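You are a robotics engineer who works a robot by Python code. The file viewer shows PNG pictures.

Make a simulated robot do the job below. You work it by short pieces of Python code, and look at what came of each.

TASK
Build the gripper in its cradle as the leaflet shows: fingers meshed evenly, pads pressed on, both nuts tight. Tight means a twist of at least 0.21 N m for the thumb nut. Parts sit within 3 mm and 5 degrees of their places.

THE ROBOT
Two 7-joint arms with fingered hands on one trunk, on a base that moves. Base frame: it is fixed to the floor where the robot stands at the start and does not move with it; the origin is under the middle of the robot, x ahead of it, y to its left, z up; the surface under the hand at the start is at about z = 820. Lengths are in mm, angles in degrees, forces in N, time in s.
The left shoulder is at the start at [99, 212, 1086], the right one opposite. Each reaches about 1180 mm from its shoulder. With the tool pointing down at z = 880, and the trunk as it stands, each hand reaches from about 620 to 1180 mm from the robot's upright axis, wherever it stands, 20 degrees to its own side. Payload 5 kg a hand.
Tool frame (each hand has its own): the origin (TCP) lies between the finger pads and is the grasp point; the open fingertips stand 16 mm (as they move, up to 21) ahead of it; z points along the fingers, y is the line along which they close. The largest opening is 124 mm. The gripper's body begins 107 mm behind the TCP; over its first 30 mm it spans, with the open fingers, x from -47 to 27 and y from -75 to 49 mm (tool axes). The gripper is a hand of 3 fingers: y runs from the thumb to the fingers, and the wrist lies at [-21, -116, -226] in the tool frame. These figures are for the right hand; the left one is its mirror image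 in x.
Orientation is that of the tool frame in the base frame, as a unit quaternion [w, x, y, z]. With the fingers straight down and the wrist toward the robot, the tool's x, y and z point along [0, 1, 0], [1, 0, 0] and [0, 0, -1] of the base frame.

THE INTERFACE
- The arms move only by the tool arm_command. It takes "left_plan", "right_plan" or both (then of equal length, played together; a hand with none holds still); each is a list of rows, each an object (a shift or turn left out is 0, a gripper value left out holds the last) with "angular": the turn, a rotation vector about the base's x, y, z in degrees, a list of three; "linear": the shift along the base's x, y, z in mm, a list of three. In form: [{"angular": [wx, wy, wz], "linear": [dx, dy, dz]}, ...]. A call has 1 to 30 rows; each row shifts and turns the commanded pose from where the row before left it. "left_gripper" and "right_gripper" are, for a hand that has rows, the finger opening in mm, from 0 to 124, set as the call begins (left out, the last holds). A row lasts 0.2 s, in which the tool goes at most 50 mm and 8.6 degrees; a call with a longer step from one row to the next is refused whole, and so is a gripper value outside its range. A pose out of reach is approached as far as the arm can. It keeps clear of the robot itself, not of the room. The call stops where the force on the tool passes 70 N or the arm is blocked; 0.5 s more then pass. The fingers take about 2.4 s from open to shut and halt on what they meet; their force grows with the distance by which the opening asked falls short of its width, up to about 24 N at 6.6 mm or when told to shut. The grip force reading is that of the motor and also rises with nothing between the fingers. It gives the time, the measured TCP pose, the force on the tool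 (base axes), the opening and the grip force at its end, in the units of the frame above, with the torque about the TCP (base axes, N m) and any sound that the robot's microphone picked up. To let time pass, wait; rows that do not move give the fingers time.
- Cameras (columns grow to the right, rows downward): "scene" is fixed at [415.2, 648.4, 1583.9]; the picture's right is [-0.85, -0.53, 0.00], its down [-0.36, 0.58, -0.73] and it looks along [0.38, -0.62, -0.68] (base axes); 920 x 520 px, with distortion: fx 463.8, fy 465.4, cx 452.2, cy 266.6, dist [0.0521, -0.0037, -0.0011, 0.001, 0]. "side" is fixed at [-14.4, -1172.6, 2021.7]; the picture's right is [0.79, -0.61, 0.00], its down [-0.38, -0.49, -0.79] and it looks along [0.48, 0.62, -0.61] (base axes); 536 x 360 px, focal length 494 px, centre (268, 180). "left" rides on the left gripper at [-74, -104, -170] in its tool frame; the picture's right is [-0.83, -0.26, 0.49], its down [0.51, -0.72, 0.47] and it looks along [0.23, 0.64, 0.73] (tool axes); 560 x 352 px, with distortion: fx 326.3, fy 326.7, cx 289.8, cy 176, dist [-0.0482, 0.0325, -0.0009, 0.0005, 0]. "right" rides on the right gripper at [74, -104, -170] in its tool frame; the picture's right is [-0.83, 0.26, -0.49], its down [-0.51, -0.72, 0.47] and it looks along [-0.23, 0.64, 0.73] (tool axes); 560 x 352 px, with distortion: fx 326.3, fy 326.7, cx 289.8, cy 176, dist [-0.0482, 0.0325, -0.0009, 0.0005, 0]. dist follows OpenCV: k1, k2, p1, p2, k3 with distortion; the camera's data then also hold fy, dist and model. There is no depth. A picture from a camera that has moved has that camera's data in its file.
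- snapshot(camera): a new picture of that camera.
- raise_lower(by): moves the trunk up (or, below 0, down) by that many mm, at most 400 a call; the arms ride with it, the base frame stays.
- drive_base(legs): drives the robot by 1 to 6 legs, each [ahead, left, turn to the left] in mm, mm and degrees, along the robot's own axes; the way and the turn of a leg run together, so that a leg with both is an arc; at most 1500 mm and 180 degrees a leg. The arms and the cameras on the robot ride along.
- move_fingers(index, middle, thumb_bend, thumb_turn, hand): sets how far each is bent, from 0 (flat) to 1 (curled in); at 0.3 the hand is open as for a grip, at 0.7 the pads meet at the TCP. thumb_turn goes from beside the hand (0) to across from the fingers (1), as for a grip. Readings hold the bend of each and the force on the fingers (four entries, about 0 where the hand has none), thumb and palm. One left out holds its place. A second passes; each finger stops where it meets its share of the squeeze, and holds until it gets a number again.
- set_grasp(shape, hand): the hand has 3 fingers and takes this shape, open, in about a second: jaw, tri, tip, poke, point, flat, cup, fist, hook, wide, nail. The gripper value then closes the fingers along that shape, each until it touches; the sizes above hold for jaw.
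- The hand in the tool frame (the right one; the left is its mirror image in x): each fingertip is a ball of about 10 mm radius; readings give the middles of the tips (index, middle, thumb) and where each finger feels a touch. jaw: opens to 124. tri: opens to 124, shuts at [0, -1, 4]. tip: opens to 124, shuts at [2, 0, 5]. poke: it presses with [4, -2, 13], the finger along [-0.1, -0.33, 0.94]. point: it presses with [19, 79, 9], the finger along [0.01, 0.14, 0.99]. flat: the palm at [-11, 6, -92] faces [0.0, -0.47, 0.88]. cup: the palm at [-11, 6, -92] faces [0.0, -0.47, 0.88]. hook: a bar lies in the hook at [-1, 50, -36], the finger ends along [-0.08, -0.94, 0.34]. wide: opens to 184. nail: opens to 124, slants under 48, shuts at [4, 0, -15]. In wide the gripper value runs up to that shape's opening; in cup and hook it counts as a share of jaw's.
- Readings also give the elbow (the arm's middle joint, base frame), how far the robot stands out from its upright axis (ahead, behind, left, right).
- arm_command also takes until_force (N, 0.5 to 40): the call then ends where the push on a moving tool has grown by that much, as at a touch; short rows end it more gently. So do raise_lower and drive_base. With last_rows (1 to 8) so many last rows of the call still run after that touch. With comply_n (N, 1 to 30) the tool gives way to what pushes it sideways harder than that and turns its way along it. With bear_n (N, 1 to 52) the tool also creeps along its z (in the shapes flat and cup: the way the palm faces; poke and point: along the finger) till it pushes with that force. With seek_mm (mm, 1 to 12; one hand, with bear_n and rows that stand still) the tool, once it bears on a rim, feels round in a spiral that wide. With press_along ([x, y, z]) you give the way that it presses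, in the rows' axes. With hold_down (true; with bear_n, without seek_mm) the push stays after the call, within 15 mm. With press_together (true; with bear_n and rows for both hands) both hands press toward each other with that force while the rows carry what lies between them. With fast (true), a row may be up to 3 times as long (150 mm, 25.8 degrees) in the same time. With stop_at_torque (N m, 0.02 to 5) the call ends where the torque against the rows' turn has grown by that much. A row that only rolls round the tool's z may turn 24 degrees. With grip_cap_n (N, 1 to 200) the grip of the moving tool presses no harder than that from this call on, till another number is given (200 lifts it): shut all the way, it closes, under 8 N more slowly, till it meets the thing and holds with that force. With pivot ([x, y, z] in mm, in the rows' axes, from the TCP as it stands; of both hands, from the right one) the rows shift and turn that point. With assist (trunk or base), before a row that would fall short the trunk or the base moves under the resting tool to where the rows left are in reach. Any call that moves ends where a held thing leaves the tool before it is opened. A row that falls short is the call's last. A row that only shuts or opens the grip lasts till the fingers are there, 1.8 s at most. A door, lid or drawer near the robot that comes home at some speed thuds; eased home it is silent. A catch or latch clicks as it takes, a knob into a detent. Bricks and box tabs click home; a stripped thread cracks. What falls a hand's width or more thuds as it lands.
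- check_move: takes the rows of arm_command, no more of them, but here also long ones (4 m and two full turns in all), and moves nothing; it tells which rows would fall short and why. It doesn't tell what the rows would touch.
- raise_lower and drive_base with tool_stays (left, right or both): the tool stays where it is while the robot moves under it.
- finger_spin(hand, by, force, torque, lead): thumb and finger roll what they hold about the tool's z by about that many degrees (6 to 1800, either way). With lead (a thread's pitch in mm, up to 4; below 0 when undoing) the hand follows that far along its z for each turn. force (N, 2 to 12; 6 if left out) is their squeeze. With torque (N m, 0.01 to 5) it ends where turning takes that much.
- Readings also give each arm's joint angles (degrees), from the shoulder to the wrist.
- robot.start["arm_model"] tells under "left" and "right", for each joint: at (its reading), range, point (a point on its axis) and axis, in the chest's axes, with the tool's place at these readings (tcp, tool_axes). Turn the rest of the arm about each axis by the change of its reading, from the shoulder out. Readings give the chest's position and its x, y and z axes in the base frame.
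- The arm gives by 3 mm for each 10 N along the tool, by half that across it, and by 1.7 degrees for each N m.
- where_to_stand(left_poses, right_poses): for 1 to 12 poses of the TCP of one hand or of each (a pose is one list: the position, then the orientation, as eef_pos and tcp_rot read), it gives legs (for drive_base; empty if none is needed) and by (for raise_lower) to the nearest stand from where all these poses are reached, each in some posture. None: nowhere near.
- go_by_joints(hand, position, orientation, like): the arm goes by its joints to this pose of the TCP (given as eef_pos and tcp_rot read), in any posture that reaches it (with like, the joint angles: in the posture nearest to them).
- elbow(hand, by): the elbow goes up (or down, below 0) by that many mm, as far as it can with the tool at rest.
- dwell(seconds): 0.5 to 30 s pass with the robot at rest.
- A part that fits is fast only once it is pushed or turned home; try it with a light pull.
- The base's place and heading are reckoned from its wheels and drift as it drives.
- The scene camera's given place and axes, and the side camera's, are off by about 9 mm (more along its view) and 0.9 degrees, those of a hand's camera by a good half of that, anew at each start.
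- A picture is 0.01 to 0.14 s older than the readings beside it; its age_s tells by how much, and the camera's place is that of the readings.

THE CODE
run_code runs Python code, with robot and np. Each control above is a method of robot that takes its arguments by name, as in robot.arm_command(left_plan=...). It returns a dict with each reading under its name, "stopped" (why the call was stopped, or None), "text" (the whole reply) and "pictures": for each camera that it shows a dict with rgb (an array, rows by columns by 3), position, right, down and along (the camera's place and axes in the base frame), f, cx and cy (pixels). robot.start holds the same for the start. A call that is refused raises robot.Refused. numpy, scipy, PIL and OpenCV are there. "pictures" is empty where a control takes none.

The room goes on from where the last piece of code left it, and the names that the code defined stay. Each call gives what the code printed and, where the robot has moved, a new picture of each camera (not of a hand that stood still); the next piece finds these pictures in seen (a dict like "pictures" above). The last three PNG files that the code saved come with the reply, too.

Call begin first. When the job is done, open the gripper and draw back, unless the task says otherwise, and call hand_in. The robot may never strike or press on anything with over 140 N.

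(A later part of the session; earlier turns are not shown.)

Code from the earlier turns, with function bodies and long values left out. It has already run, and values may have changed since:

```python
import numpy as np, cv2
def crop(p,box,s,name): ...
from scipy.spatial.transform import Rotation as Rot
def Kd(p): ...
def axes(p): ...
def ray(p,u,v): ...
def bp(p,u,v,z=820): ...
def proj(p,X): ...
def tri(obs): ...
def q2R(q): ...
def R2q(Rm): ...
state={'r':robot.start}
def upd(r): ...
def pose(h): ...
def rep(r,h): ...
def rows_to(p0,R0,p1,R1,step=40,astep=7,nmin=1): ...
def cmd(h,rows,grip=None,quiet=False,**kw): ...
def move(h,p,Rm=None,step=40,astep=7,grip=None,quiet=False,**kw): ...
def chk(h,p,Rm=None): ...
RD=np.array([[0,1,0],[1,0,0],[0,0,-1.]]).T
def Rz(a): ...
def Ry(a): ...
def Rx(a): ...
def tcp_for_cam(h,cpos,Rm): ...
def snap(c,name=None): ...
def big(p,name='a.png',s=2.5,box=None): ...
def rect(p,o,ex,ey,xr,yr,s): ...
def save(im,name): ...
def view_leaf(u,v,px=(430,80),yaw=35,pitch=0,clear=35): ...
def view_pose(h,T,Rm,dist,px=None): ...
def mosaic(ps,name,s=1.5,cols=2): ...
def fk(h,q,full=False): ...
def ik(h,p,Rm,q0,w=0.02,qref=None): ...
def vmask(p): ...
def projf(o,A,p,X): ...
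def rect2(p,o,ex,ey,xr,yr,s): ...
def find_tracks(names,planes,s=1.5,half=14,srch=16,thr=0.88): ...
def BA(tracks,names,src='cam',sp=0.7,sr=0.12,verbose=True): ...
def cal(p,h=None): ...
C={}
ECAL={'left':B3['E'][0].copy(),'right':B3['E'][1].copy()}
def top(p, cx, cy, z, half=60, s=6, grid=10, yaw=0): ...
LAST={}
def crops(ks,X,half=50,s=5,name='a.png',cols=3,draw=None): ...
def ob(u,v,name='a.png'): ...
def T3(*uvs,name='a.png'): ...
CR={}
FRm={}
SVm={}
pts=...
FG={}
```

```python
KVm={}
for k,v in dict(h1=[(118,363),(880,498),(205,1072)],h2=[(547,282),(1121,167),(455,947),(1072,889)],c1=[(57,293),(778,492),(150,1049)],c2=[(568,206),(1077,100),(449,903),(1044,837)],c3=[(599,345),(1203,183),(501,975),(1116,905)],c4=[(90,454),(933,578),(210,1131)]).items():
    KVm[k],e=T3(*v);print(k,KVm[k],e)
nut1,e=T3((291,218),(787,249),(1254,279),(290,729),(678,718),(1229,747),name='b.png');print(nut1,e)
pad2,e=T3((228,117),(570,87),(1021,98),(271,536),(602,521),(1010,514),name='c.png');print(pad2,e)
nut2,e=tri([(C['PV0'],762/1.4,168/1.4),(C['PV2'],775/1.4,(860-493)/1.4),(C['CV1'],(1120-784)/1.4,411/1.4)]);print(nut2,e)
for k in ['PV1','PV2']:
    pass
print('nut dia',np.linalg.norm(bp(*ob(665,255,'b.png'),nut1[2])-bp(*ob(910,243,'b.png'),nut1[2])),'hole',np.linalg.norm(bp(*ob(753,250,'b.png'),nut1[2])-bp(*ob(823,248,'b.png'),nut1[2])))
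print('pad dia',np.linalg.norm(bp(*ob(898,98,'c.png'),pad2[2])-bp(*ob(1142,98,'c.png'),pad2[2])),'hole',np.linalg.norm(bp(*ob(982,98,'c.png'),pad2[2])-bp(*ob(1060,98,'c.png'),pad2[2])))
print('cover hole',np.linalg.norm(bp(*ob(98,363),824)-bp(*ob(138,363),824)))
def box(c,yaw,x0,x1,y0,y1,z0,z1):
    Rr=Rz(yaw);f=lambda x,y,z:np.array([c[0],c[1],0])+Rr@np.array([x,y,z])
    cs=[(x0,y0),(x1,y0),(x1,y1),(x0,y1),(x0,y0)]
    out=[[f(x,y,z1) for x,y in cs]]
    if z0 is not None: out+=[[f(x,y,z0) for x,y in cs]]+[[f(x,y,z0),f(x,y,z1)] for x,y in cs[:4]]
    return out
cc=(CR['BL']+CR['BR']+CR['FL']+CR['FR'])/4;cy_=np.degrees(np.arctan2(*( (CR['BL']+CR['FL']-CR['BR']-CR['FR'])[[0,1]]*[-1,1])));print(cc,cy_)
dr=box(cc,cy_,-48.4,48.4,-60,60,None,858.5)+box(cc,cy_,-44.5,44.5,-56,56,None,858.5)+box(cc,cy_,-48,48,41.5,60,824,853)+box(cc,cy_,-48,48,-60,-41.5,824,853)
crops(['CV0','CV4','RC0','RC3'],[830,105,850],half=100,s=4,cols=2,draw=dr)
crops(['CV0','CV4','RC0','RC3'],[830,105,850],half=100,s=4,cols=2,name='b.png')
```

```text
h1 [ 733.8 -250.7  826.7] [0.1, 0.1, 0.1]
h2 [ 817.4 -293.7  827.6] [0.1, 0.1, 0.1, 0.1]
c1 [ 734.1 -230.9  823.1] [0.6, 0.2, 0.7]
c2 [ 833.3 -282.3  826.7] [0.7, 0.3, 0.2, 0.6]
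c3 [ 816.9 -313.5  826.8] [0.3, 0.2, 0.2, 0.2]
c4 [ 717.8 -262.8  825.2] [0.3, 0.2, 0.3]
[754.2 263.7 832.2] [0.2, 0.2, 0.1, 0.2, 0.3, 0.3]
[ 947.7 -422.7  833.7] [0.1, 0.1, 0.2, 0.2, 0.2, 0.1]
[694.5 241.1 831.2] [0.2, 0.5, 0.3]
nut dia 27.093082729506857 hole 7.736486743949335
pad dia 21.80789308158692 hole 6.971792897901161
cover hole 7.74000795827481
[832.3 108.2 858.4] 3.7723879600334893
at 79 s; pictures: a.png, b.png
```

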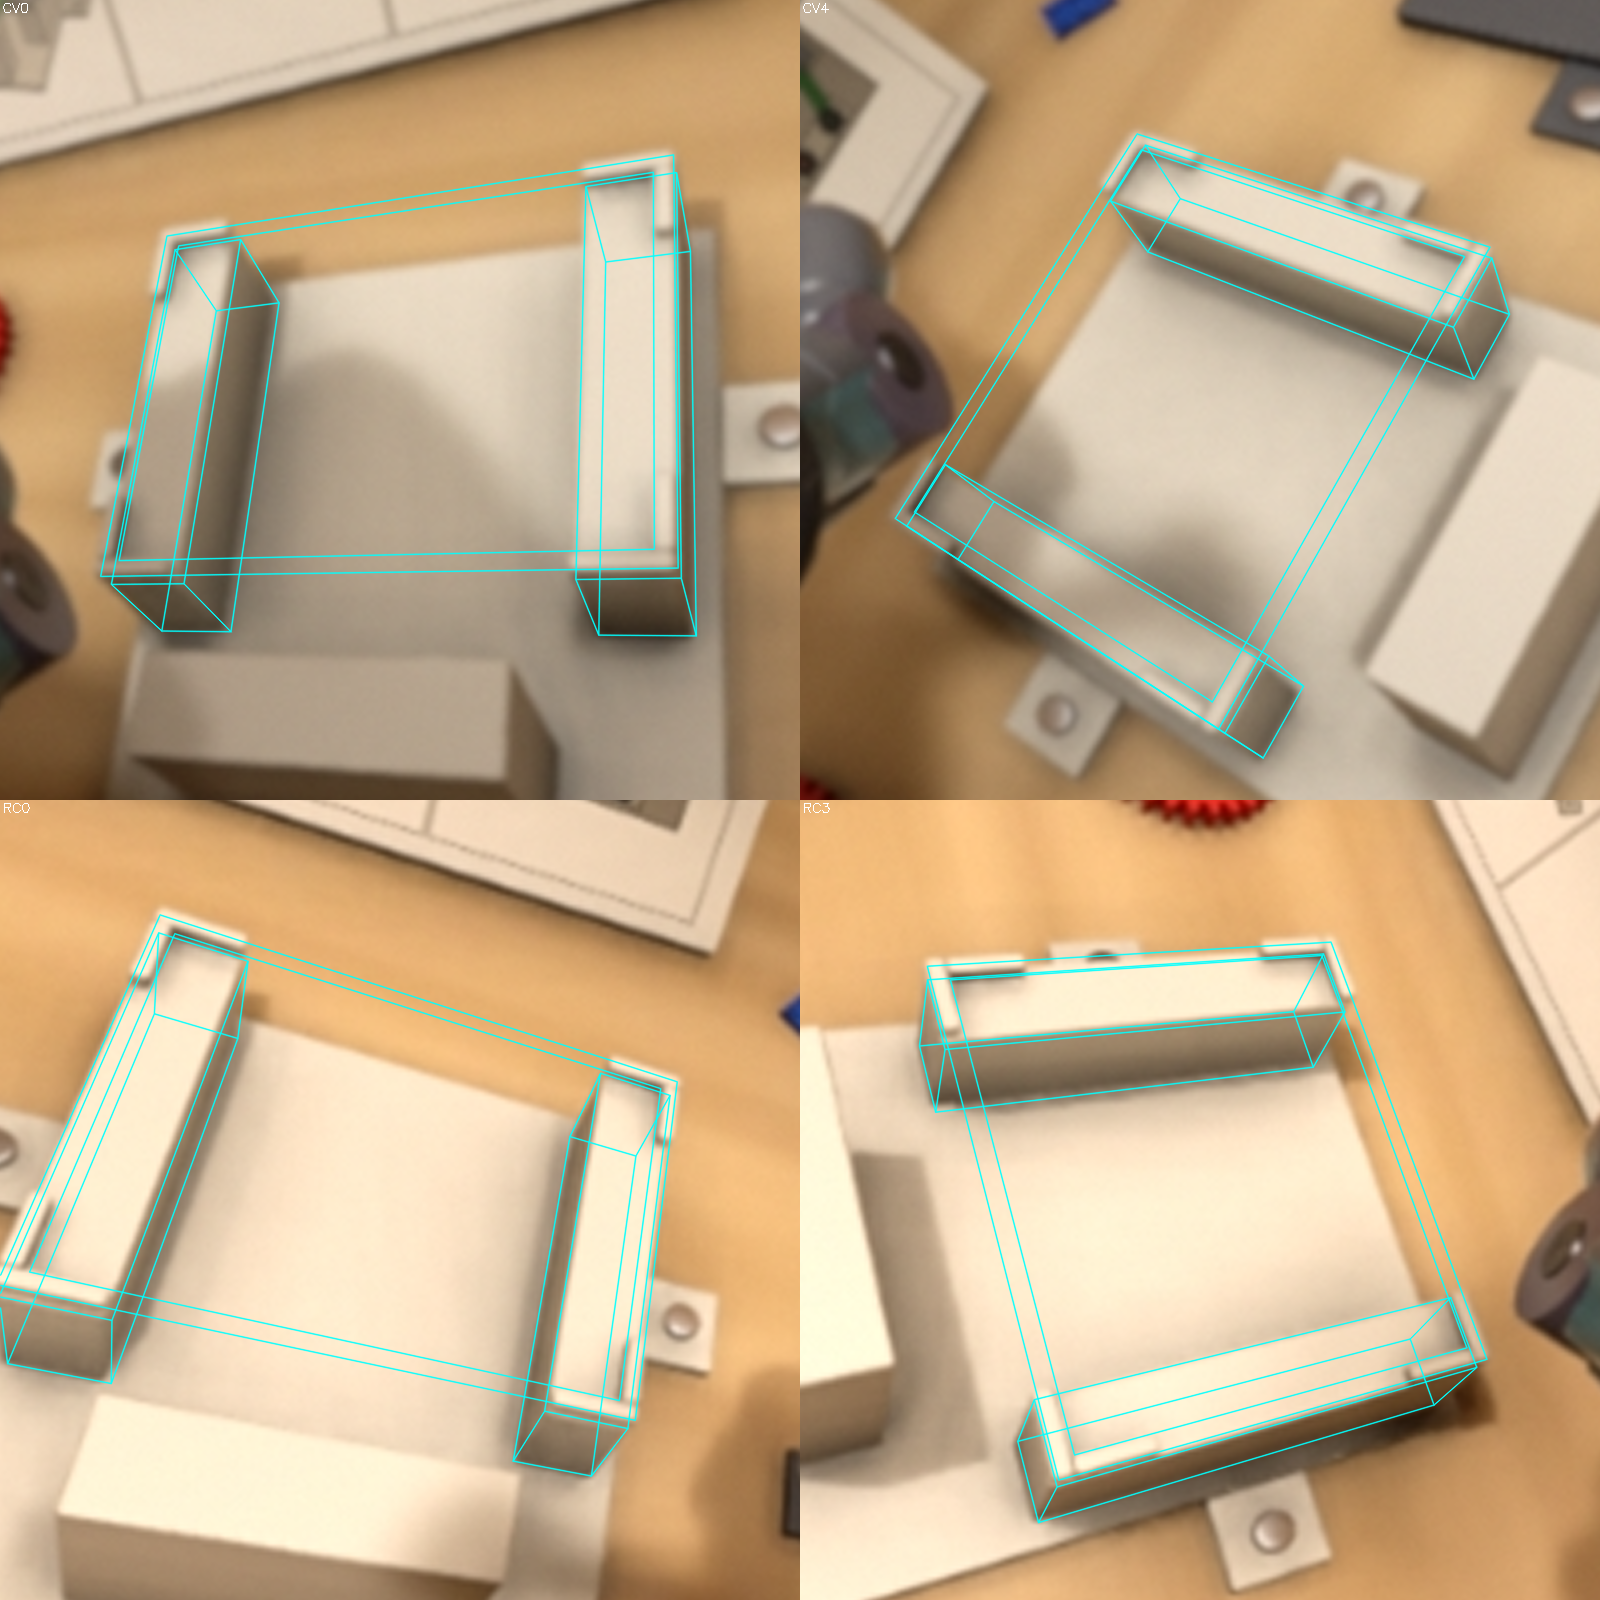

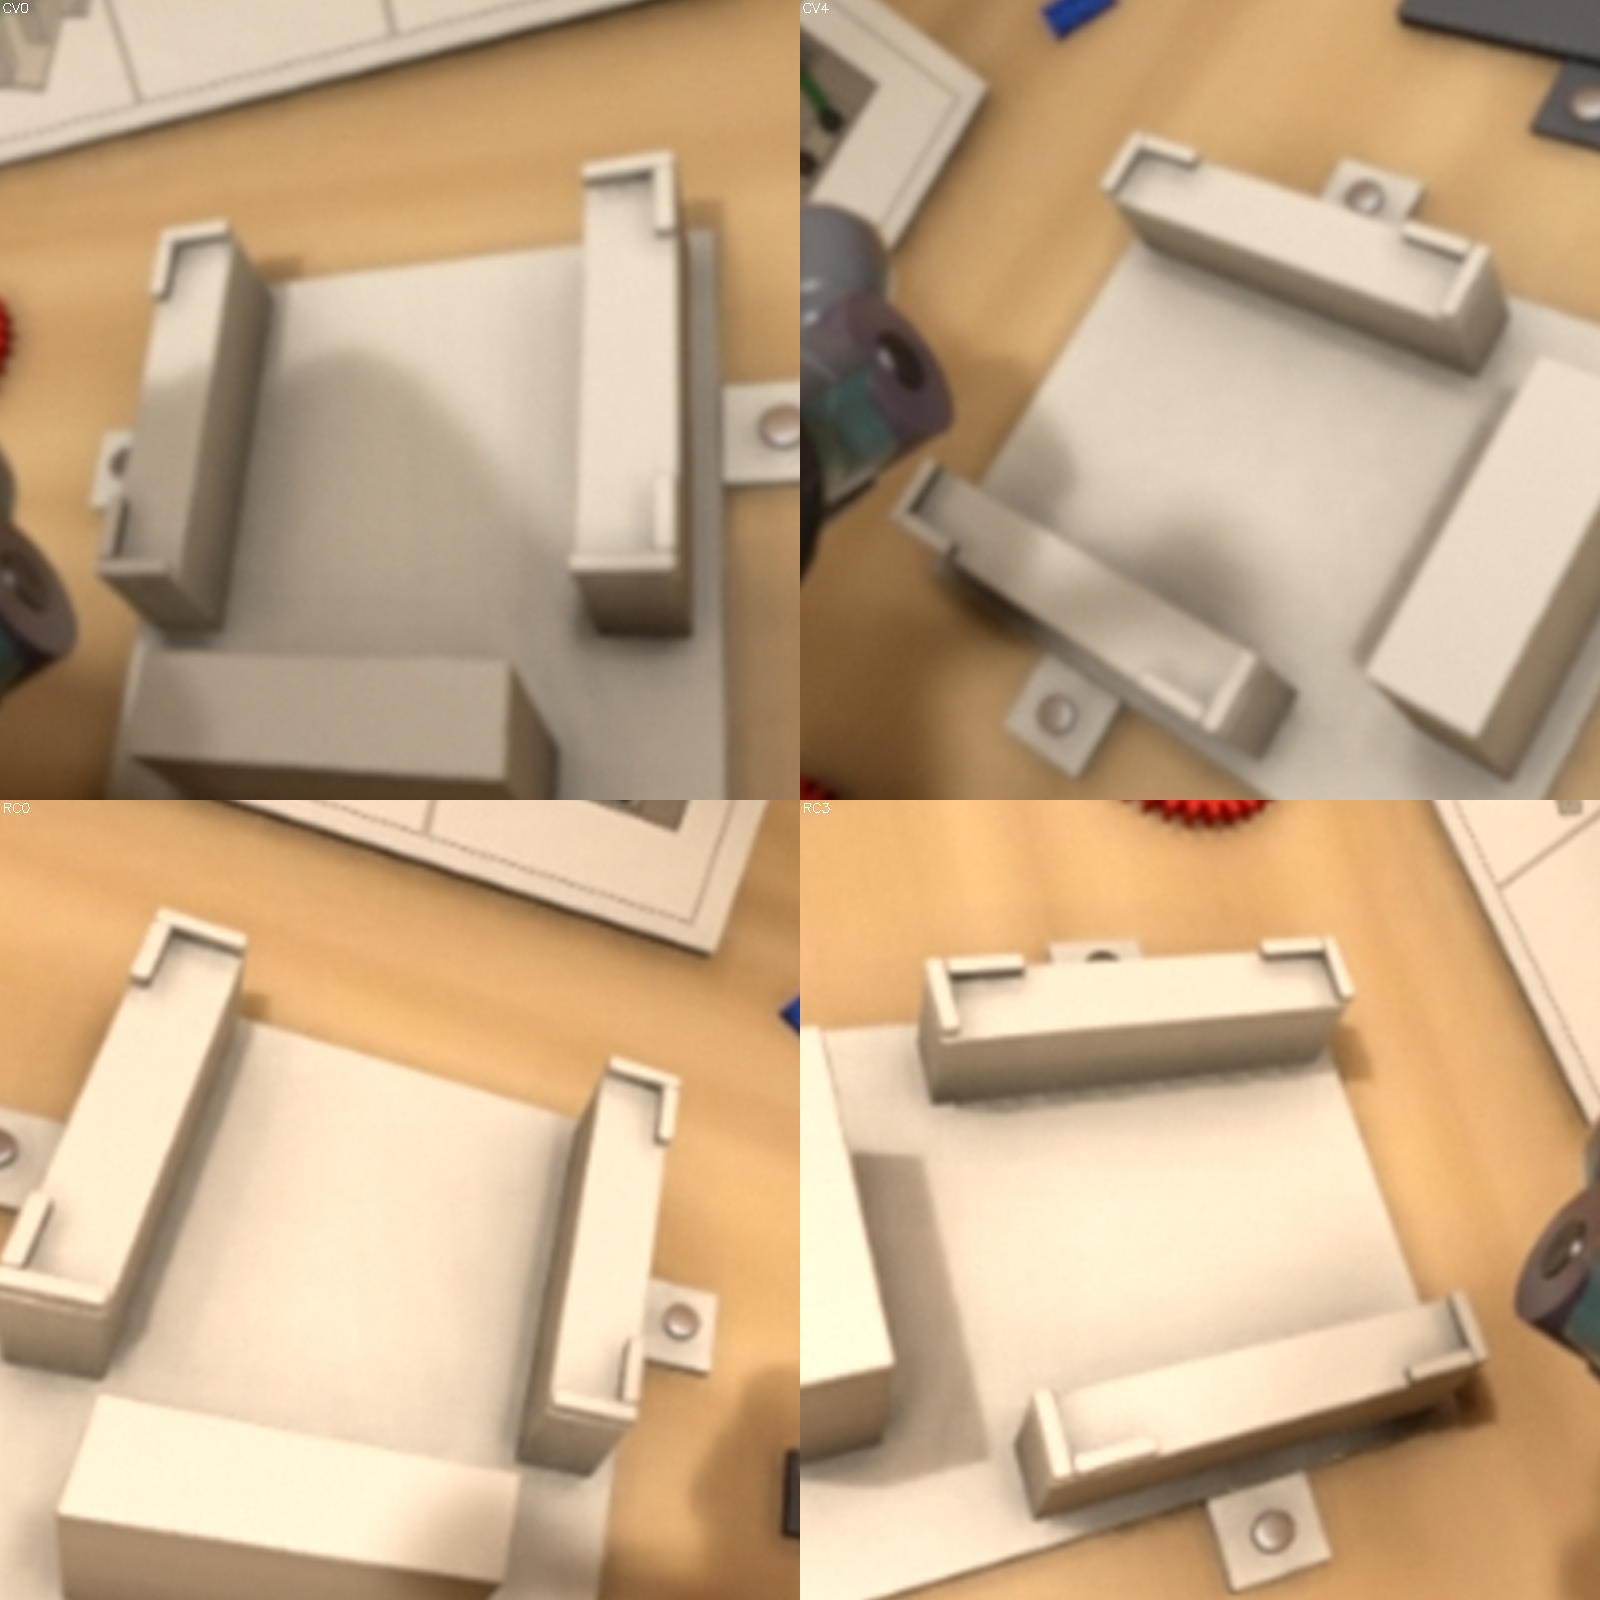

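```python
move('right',[760,-60,980],RD,step=30)
Z=[{'linear':[0,0,0]}]
def grip(h,w,n=1,**kw):
    r=cmd(h,Z*n,grip=w,quiet=True,**kw); return r
def hand(h,r=None):
    r=r or state['r']
    print(r[h+'_shape'],'w',r[h+'_width'],'gf',r[h+'_grasp_force'],'tips',r[h+'_fingertips'],'ff',r[h+'_finger forces'],'bend',r[h+'_bend'],{k:v for k,v in r.items() if 'touch' in k and h in k})
ims=[]
for sh,ws in (('jaw',(100,20,0)),('nail',(100,47,30,12,0)),('tip',(100,30,0)),('tri',(30,))):
    upd(robot.set_grasp(shape=sh,hand='right'));hand('right')
    for w in ws:
        r=grip('right',w,n=3);hand('right')
        p=snap('right');im=cv2.resize(p['rgb'][110:352,170:420],None,fx=1.6,fy=1.6,interpolation=cv2.INTER_CUBIC);cv2.putText(im,'%s %d'%(sh,w),(5,20),0,0.7,(255,255,255),2);ims.append(im)
mosaic(ims,'a.png',1,4)
```

```text
t 81.4 stop None pos [761.6 -60.4 981.5] F [0.2 0.2 0.4] T [-0.03, 0.03, -0.03] w 0.0 gf 0.1 
jaw w 108.4 gf 0.1 tips [[10.5, 65.7, 5.1], [-15.3, 61.7, 4.5], [2.7, -66.6, 3.3]] ff [0.0, 0.0, 0.0, 0.1, 0.0, 0.0] bend [0.33, 0.37, 0.35, 0.97] {}
jaw w 101.5 gf 0.0 tips [[8.2, 59.1, 5.6], [-15.8, 59.2, 4.9], [0.0, -61.1, 4.5]] ff [0.0, 0.0, 0.0, 0.0, 0.0, 0.1] bend [0.38, 0.37, 0.38, 0.98] {}
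jaw w 20.4 gf 0.0 tips [[7.7, 19.6, 4.7], [-16.0, 19.1, 3.8], [0.1, -20.7, 2.8]] ff [0.0, 0.1, 0.0, 0.1, 0.1, 0.0] bend [0.64, 0.64, 0.64, 1.0] {}
jaw w 0.0 gf 23.7 tips [[8.4, 7.0, 5.0], [-15.3, 2.8, 3.8], [-0.4, -3.7, 2.7]] ff [0.1, 0.0, 0.0, 0.0, 0.0, 0.1] bend [0.7, 0.72, 0.7, 1.0] {}
nail w 116.8 gf 0.0 tips [[1.2, 68.9, 3.7], [-13.5, -6.2, -53.2], [-0.7, -68.2, 3.5]] ff [0.0, 0.1, 0.0, 0.0, 0.1, 0.0] bend [0.31, 0.91, 0.3, 0.97] {}
nail w 98.5 gf 0.0 tips [[0.6, 59.9, 4.7], [-13.0, -4.5, -57.7], [0.4, -60.8, 3.0]] ff [0.0, 0.0, 0.0, 0.0, 0.1, 0.0] bend [0.37, 0.93, 0.39, 0.98] {}
nail w 48.3 gf 0.2 tips [[3.1, 33.6, -14.9], [-13.0, -4.5, -57.7], [2.4, -35.3, -15.5]] ff [0.0, 0.0, 0.0, 0.0, 0.1, 0.1] bend [0.64, 0.93, 0.44, 1.0] {}
nail w 30.3 gf 0.1 tips [[5.1, 24.7, -13.8], [-13.0, -4.5, -57.7], [2.8, -26.4, -16.2]] ff [0.1, 0.0, 0.0, 0.0, 0.1, 0.1] bend [0.71, 0.93, 0.5, 1.0] {}
nail w 11.0 gf 0.0 tips [[5.6, 15.9, -14.4], [-13.2, -4.0, -55.9], [3.8, -16.9, -16.3]] ff [0.0, 0.0, 0.0, 0.1, 0.0, 0.1] bend [0.73, 0.93, 0.5, 1.0] {}
nail w 0.0 gf 24.0 tips [[6.9, 5.3, -14.9], [-12.6, -4.5, -63.3], [2.1, -7.0, -16.7]] ff [0.1, 0.0, 0.1, 0.0, 0.0, 0.0] bend [0.76, 0.97, 0.55, 1.0] {}
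tip w 112.7 gf 0.2 tips [[0.6, 67.5, 4.1], [-13.8, -4.3, -56.9], [-0.2, -69.8, 3.3]] ff [0.1, 0.0, 0.1, 0.1, 0.1, 0.0] bend [0.32, 0.93, 0.33, 0.98] {}
tip w 101.2 gf 0.2 tips [[-0.3, 60.1, 5.2], [-12.9, -4.4, -57.3], [0.4, -61.1, 4.2]] ff [0.0, 0.0, 0.1, 0.0, 0.0, 0.1] bend [0.37, 0.93, 0.38, 0.98] {}
tip w 29.3 gf 0.2 tips [[1.9, 23.1, 5.2], [-12.9, -4.4, -57.3], [0.2, -25.6, 4.2]] ff [0.0, 0.0, 0.0, 0.0, 0.0, 0.0] bend [0.59, 0.93, 0.6, 1.0] {}
tip w 0.1 gf 24.3 tips [[4.9, 4.5, 4.5], [-12.7, -5.0, -62.9], [-0.9, -11.6, 4.5]] ff [0.0, 0.1, 0.0, 0.0, 0.0, 0.0] bend [0.69, 0.96, 0.7, 1.0] {}
tri w 117.2 gf 0.1 tips [[11.3, 63.6, 5.2], [-12.6, 68.0, 5.3], [0.2, -69.9, 2.6]] ff [0.0, 0.1, 0.1, 0.1, 0.0, 0.1] bend [0.33, 0.32, 0.33, 0.97] {}
tri w 31.3 gf 0.0 tips [[11.5, 24.9, 5.0], [-11.7, 24.1, 5.2], [0.4, -25.7, 3.7]] ff [0.1, 0.1, 0.0, 0.0, 0.0, 0.0] bend [0.6, 0.6, 0.6, 1.0] {}
at 107 s; pictures: scene, right, side, a.png
```

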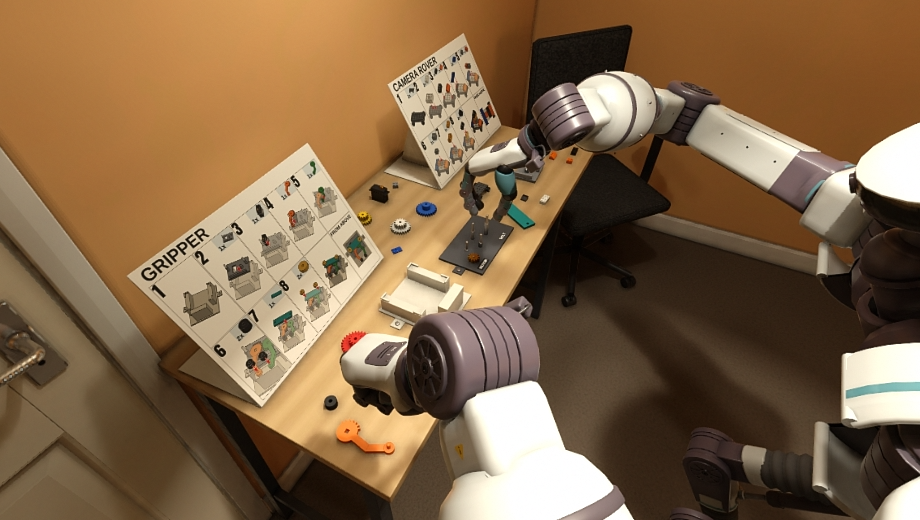

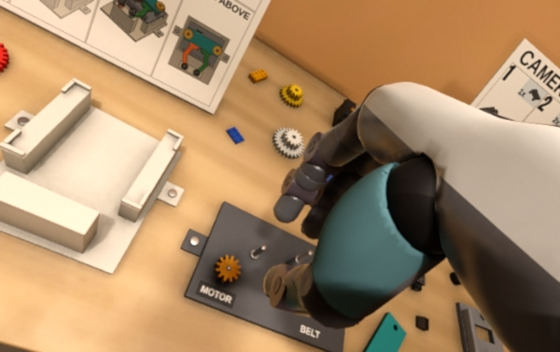

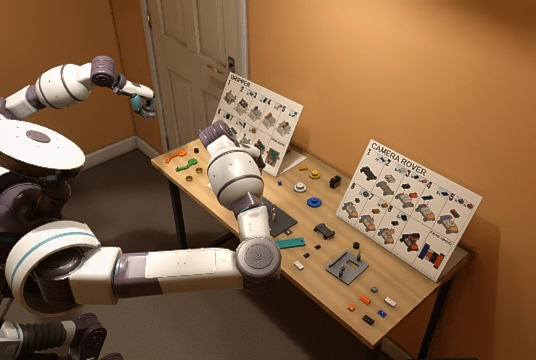

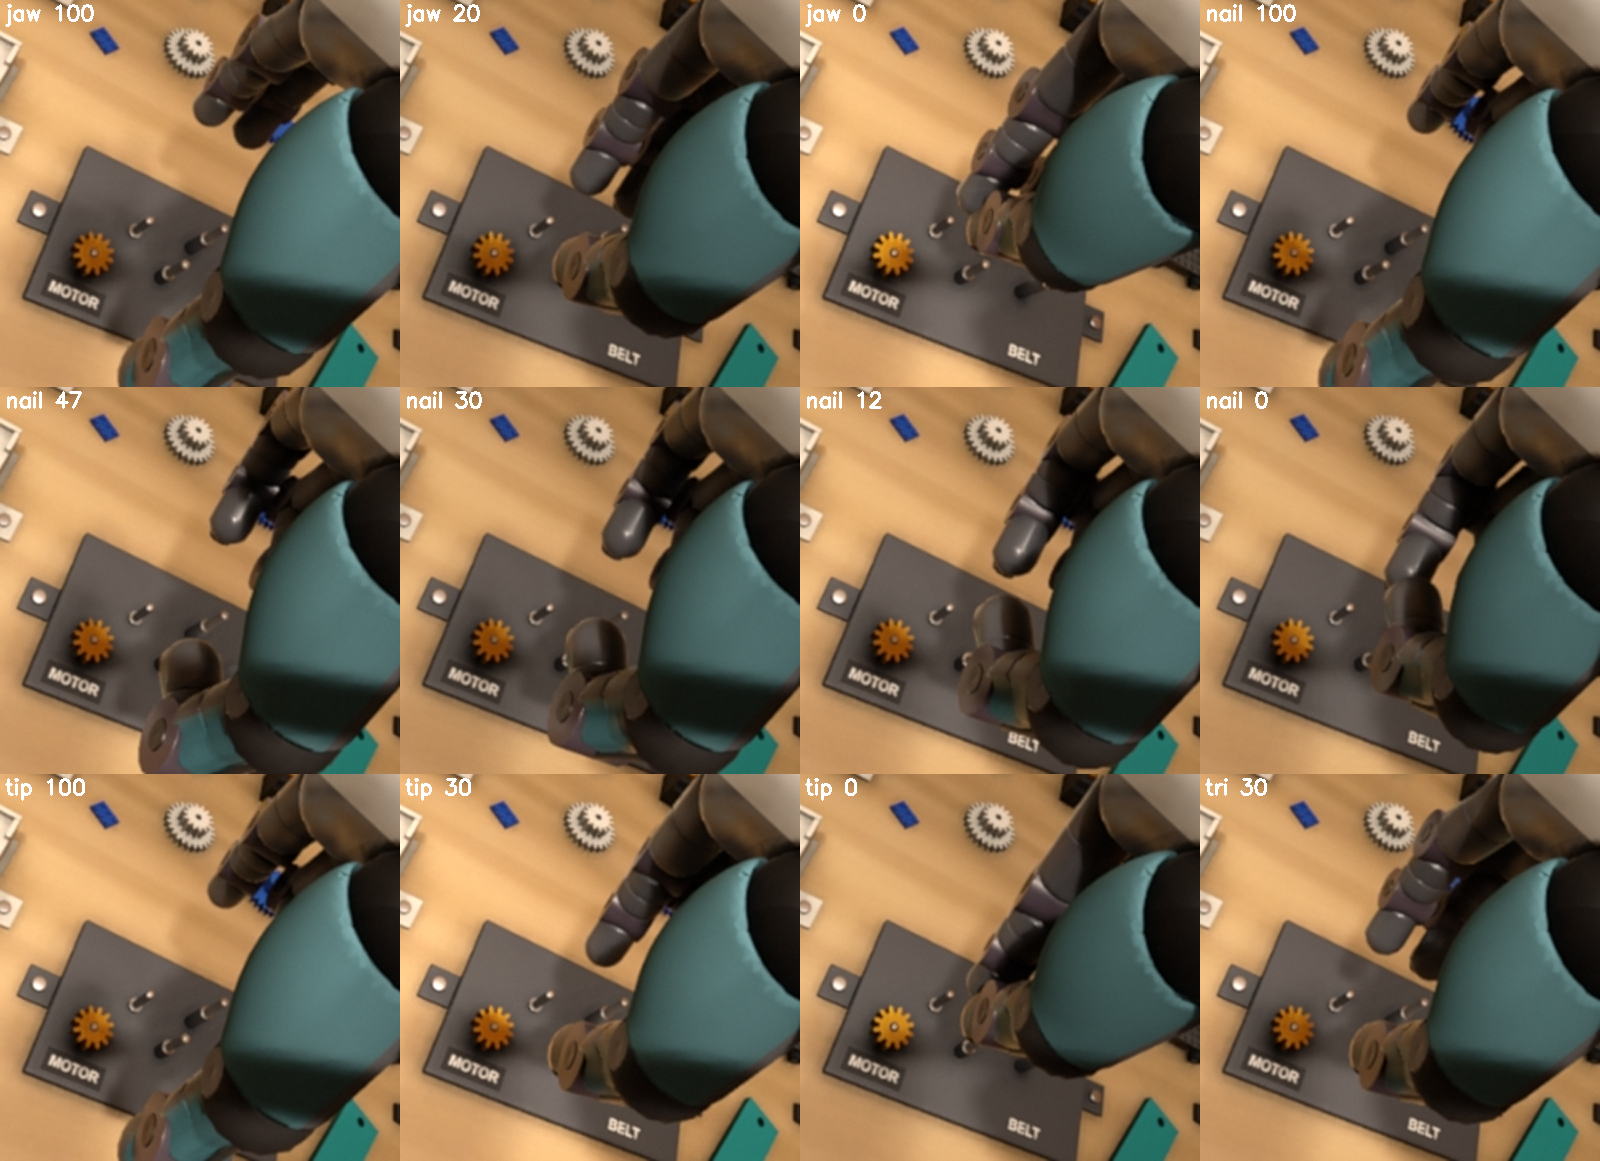

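```python
ims=[top(C[k],860,-475,826.5,half=110,s=3.5,grid=20) for k in('FV3','FV0')]
mosaic(ims,'a.png',1,2)
fyaw=-82.2;fc=np.array([856.9,-473.2])
Rf=Rz(fyaw)@RD
q=np.array(state['r']['right_joint angles'])
for nm,p_,R_ in [('pick',[857,-473,836],Rf),('place',[832,108,872],Rz(3.8)@RD),('servo',[1121,-141,850],Rz(5)@RD),('cover',[775,-272,830],Rz(-117)@RD),('cover2',[775,-272,830],Rz(63)@RD)]:
    qq,e=ik('right',np.array(p_,float),R_,[122,50,-75,90,78,-85,30]);print(nm,qq,e,fk('right',qq,True)[2][3])
move('right',[830,-400,980],Rz(-40)@RD,step=35,grip=110)
chk('right',[857,-473,836],Rf)
```

```text
pick [ 116.6   50.9  -78.3   83.1   48.4 -106.8  107.2] 0.008489071246074634 [ 425.  -560.5 1039. ]
place [119.2  18.7 -79.6  93.5  49.3 -85.   68.9] 0.00615964572730591 [ 561.3 -331.  1036.4]
servo [122.7  11.1 -78.5  28.9  70.  -56.2  14.7] 0.031872775239643075 [ 575.2 -269.3 1064.9]
cover [ 134.6   36.5 -106.4   88.1   88.6 -115.   165.8] 0.015837560458167445 [ 501.5 -468.5 1135.5]
cover2 [105.   59.  -65.   96.7  98.4 -65.4 -31.2] 0.009658814742184454 [ 360.5 -604.9 1001.7]
t 109.4 stop None pos [ 829.  -399.6  980.4] F [ 0.1  0.3 -0.4] T [-0.02, 0.01, 0.02] w 109.4 gf 0.0 
every row is in reach
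right fingertips at the last pose, as now bent (base frame): [[876.0, -536.0, 830.0], [852.0, -539.0, 830.0], [846.0, -408.0, 833.0]]
at 109 s; pictures: scene, right, side, a.png
```

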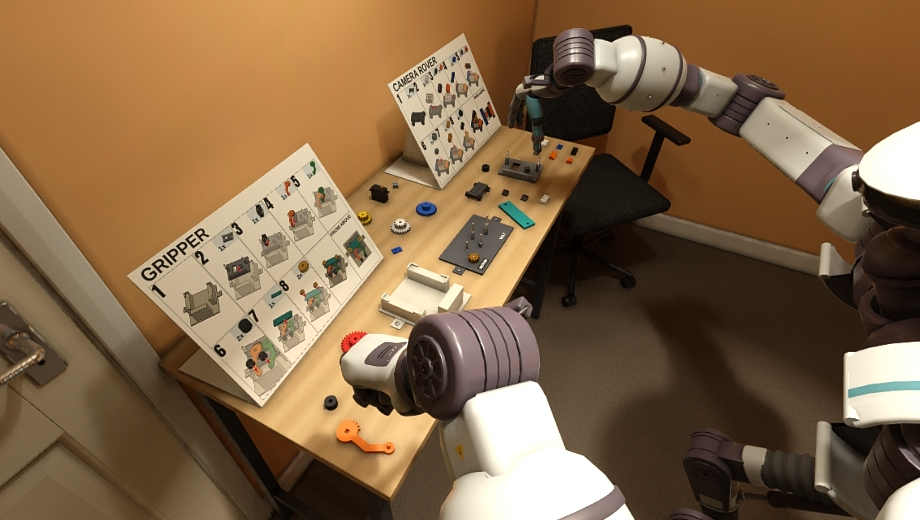

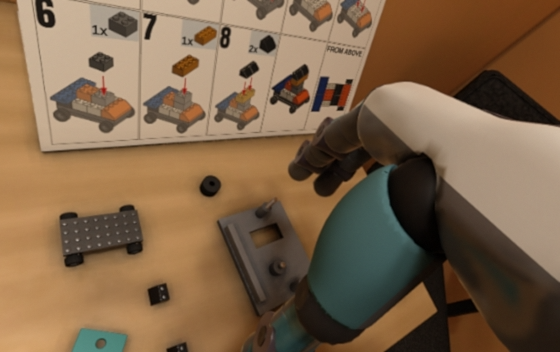

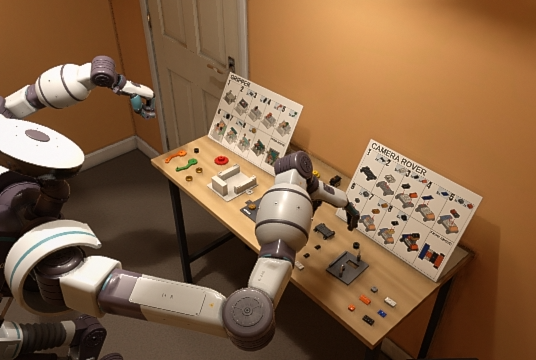

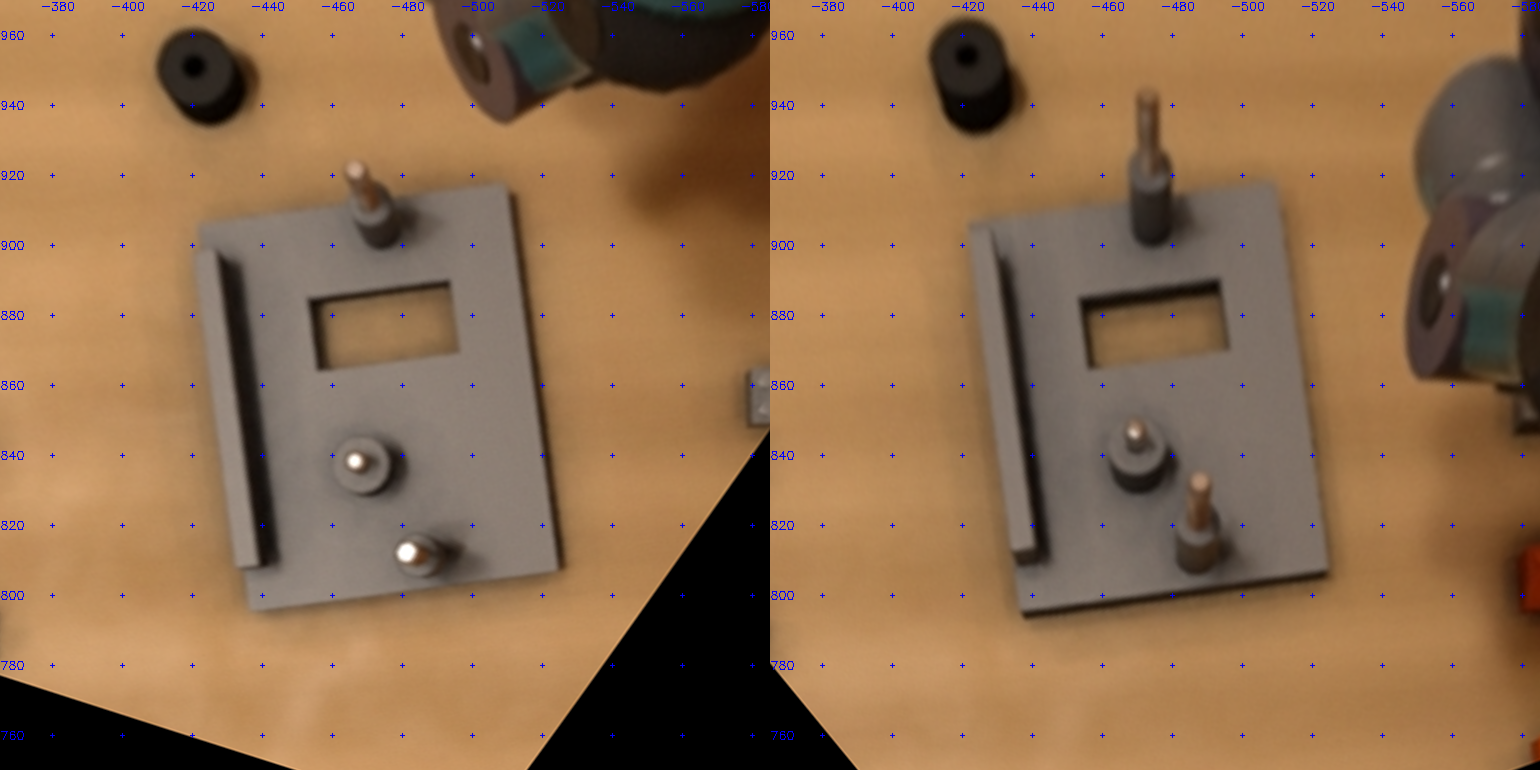

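```python
def settle(h,s=0.5):
    return upd(robot.dwell(seconds=s))
def yawof(Rm): 
    y=Rm[:,1];return np.degrees(np.arctan2(y[1],y[0]))
def goto(h,p,Rm=None,tol=0.7,atol=0.4,n=2,step=30,**kw):
    p=np.array(p,float)
    if Rm is None: Rm=pose(h)[1]
    for i in range(n+1):
        r=move(h,p,Rm,step=step,quiet=True,**kw)
        if r['stopped']: print('STOPPED',r['stopped']);break
        settle(h);p1,R1=pose(h)
        e=p-p1;ea=Rot.from_matrix(Rm@R1.T).as_rotvec(degrees=True)
        if np.linalg.norm(e)<tol and np.linalg.norm(ea)<atol: break
    p1,R1=pose(h)
    with np.printoptions(precision=2): print(h,'at',p1,'err',p1-p,'aerr',Rot.from_matrix(R1@Rm.T).as_rotvec(degrees=True),'F',np.array(state['r'][h+'_force']),'it',i)
    return r
def tips(h):
    p,Rm=pose(h);return p+np.array(state['r'][h+'_fingertips'])@Rm.T
def csnap(c,name=None):
    p=snap(c,name)
    q=cal(p) if c in ECAL else p
    if name: C[name]=q
    return q
def frame_model(c,yaw,z0):
    Rr=Rz(yaw);f=lambda x,y,z:np.array([c[0],c[1],z0])+Rr@np.array([x,y,z])
    out=box(c,yaw,-44,44,-55,55,None,z0+6)+box(c,yaw,-16.2,24.6,9.7,30.3,None,z0+6)+box(c,yaw,-43,-37,-43,43,None,z0+18)
    out+=[[f(7.2,47,49.3)],[f(7.2,-47,49.3)],[f(-5.8,-20,26.7)]]
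    return out
goto('right',[856.7,-474.5,880],Rf,grip=104)
hand('right');print(tips('right'))
p=csnap('right','F_hover')
crops([p],[857,-473,830],half=110,s=4,draw=frame_model(fc,fyaw,820.7)+[[t] for t in tips('right')])
```

```text
right at [ 857.6 -473.8  878.4] err [ 0.9  0.7 -1.6] aerr [-0.08 -0.46  0.11] F [ 0.2  0.9 -0.2] it 2
tri w 104.7 gf 0.0 tips [[11.7, 61.6, 5.5], [-12.3, 61.2, 5.2], [0.2, -63.2, 3.3]] ff [0.1, 0.0, 0.0, 0.0, 0.0, 0.0] bend [0.37, 0.37, 0.36, 0.98] {}
[[ 877.7 -533.2  873.1]
 [ 853.9 -536.1  873.3]
 [ 849.1 -411.2  874.9]]
at 114 s; pictures: scene, right, side, a.png
```

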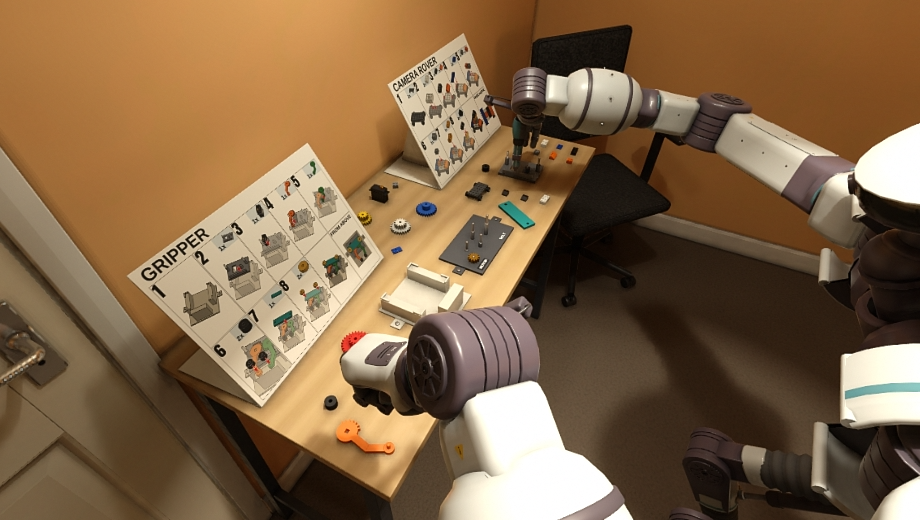

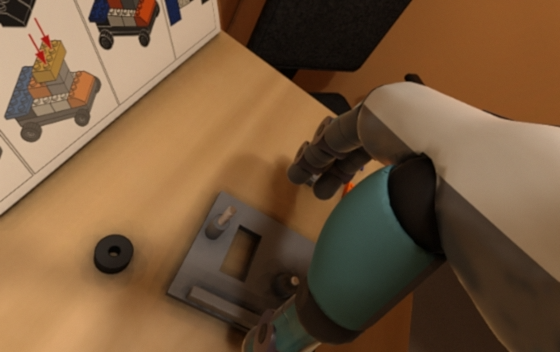

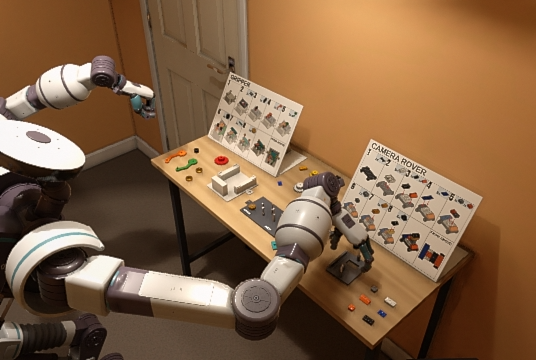

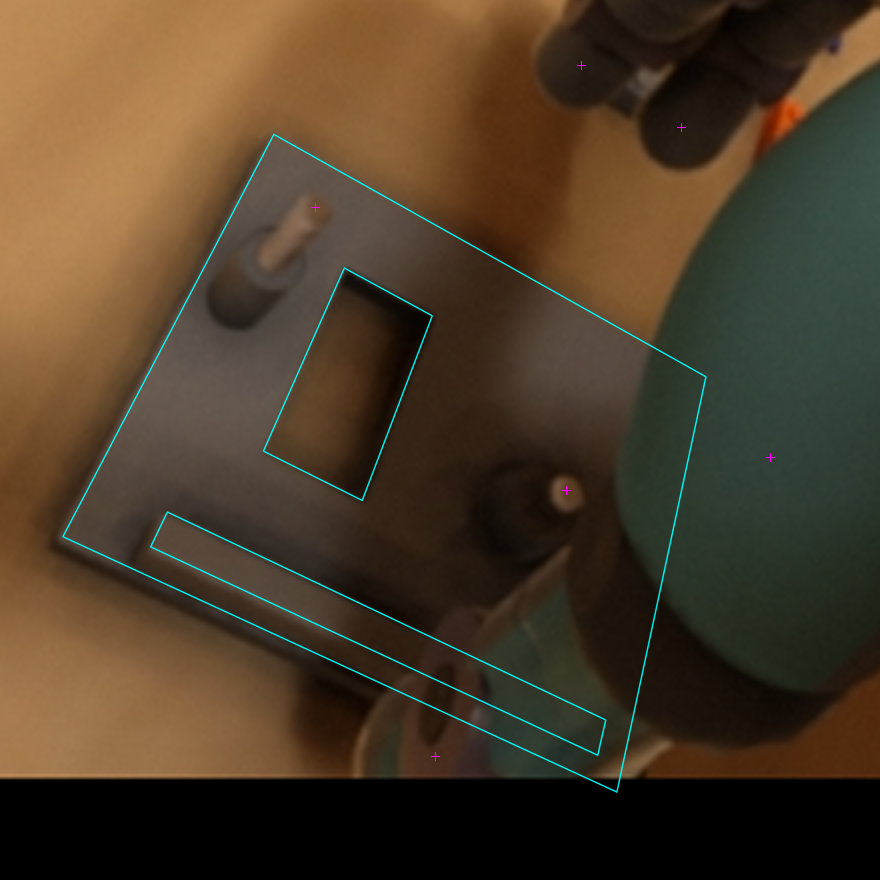

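```python
def lin(h,d,n=None,step=10,**kw):
    d=np.array(d,float);n=n or int(max(1,np.ceil(np.linalg.norm(d)/step)))
    return cmd(h,[{'linear':(d/n).tolist()}]*n,**kw)
lin('right',[0,0,-32],until_force=8)
r=lin('right',[0,0,-16],step=1.5,until_force=2.5)
print(r['text'][:1500]);print(tips('right'))
```

```text
t 115.7 stop None pos [ 857.9 -473.1  847.7] F [ 0.2 -0.2 -0.8] T [0.01, -0.01, 0.03] w 104.7 gf 0.0 
t 118.2 stop stopped in row 10 (right hand): the force on the tool changed by as much as was asked; the commanded pose now lies on the row's line, as far along as the tool got pos [ 857.3 -473.3  836.4] F [0.2 0.1 0.5] T [0.0, 0.0, -0.03] w 104.8 gf 0.0 
t: 118.2
left_eef_pos: [636.9, 430.0, 1031.3]
left_tcp_rot: [-0.003, 0.708, 0.707, -0.001]
left_force: [0.0, 0.4, 0.8]
left_ft_torque: [0.03, -0.01, 0.0]
left_width: 0.0
left_grasp_force: 0.0
left_shape: fist
left_bend: [1.0, 1.0, 0.85, 0.83]
left_finger forces: [0.1, 0.1, 0.0, 0.0, 0.1, 0.1]
left_fingertips: [[-8.2, -5.6, -69.1], [13.6, -9.0, -69.6], [-26.2, 19.7, -23.1]]
left_joint angles: [111.6, 83.4, -51.1, 121.3, 79.1, -82.3, 36.5]
left_elbow: [186.2, 684.8, 1087.1]
right_eef_pos: [857.3, -473.3, 836.4]
right_tcp_rot: [0.002, 0.998, 0.068, 0.004]
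right_force: [0.2, 0.1, 0.5]
right_ft_torque: [0.0, 0.0, -0.03]
right_width: 104.8
right_grasp_force: 0.0
right_shape: tri
right_bend: [0.37, 0.36, 0.36, 0.98]
right_finger forces: [0.1, 0.3, 0.0, 0.0, 0.1, 0.0]
right_fingertips: [[11.7, 61.6, 5.5], [-12.4, 62.1, 4.5], [0.2, -63.2, 3.3]]
right_touch: [-, [-18.4, 62.9, 16.4], -]
right_joint angles: [114.5, 50.7, -75.3, 83.2, 46.2, -107.5, 106.4]
right_elbow: [421.4, -560.8, 1029.8]
right joints allow a turn about the tool's z of: [90.0, -210.0]
trunk travel left (down, up): [-275.0, 288.0]
robot x, y, heading: [2.8, -2.0, 0.1]
stands out: [929.0, 297.0, 768.0, 646.0]
chest position: [82.1, -0.3, 1098.3]
chest axes: [[0.8076, 0.0, -0.5897], [0.0, 1.0, -0.0001], [0.5897, 0.0, 0.8076]]
stopped in row 10 (right hand): the force on the tool changed by as much as was asked; the commanded pose now lies on the row's line, as far along as the tool got
[[ 877.3 -532.8  831.3]
 [ 853.5 -536.5  832.1]
 [ 849.  -410.7  832.8]]
at 118 s; pictures: scene, right, side
```

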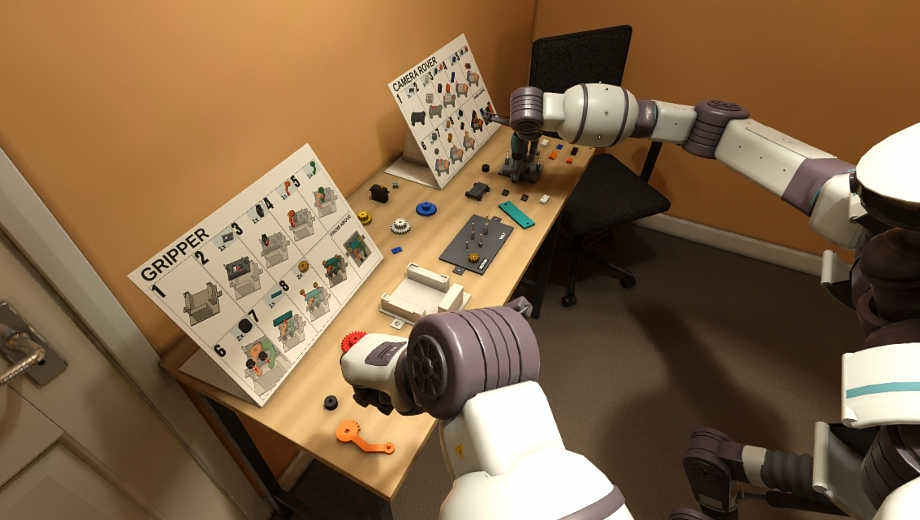

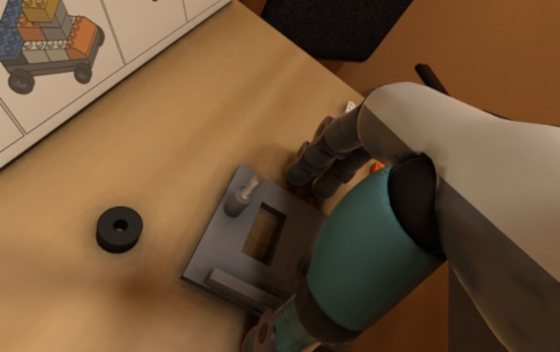

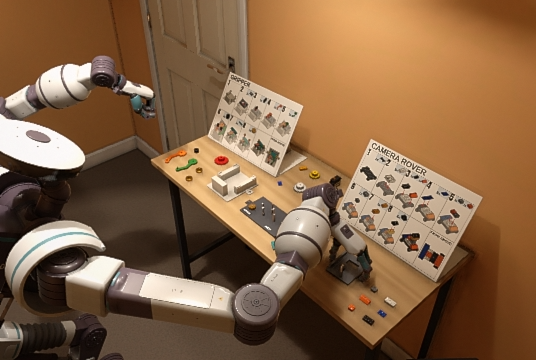

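```python
def upd(r):
    base={k:v for k,v in state['r'].items() if 'touch' not in k} if 'right_eef_pos' in r else state['r']
    state['r']={**base,**r}; return r
r=grip('right',0,n=6,grip_cap_n=12,bear_n=3);rep(r,'right');hand('right')
p=csnap('right','F_grip')
crops([p],[857,-473,830],half=110,s=4,draw=frame_model(fc,fyaw,820.7)+[[t] for t in tips('right')])
```

```text
t 121.0 stop None pos [ 857.1 -473.7  836.4] F [ 0.5 -0.3  2.5] T [-0.1, -0.04, 0.02] w 82.2 gf 12.1 
tri w 82.2 gf 12.1 tips [[11.7, 50.5, 4.0], [-12.3, 50.5, 4.8], [0.1, -52.7, 3.4]] ff [4.6, 6.5, 0.1, 0.0, 10.8, 0.0] bend [0.44, 0.44, 0.43, 0.99] {'right_touch': [[11.4, 43.0, 7.9], [-11.9, 44.7, 9.3], [0.0, -44.6, 6.4]]}
at 121 s; pictures: scene, right, side, a.png
```

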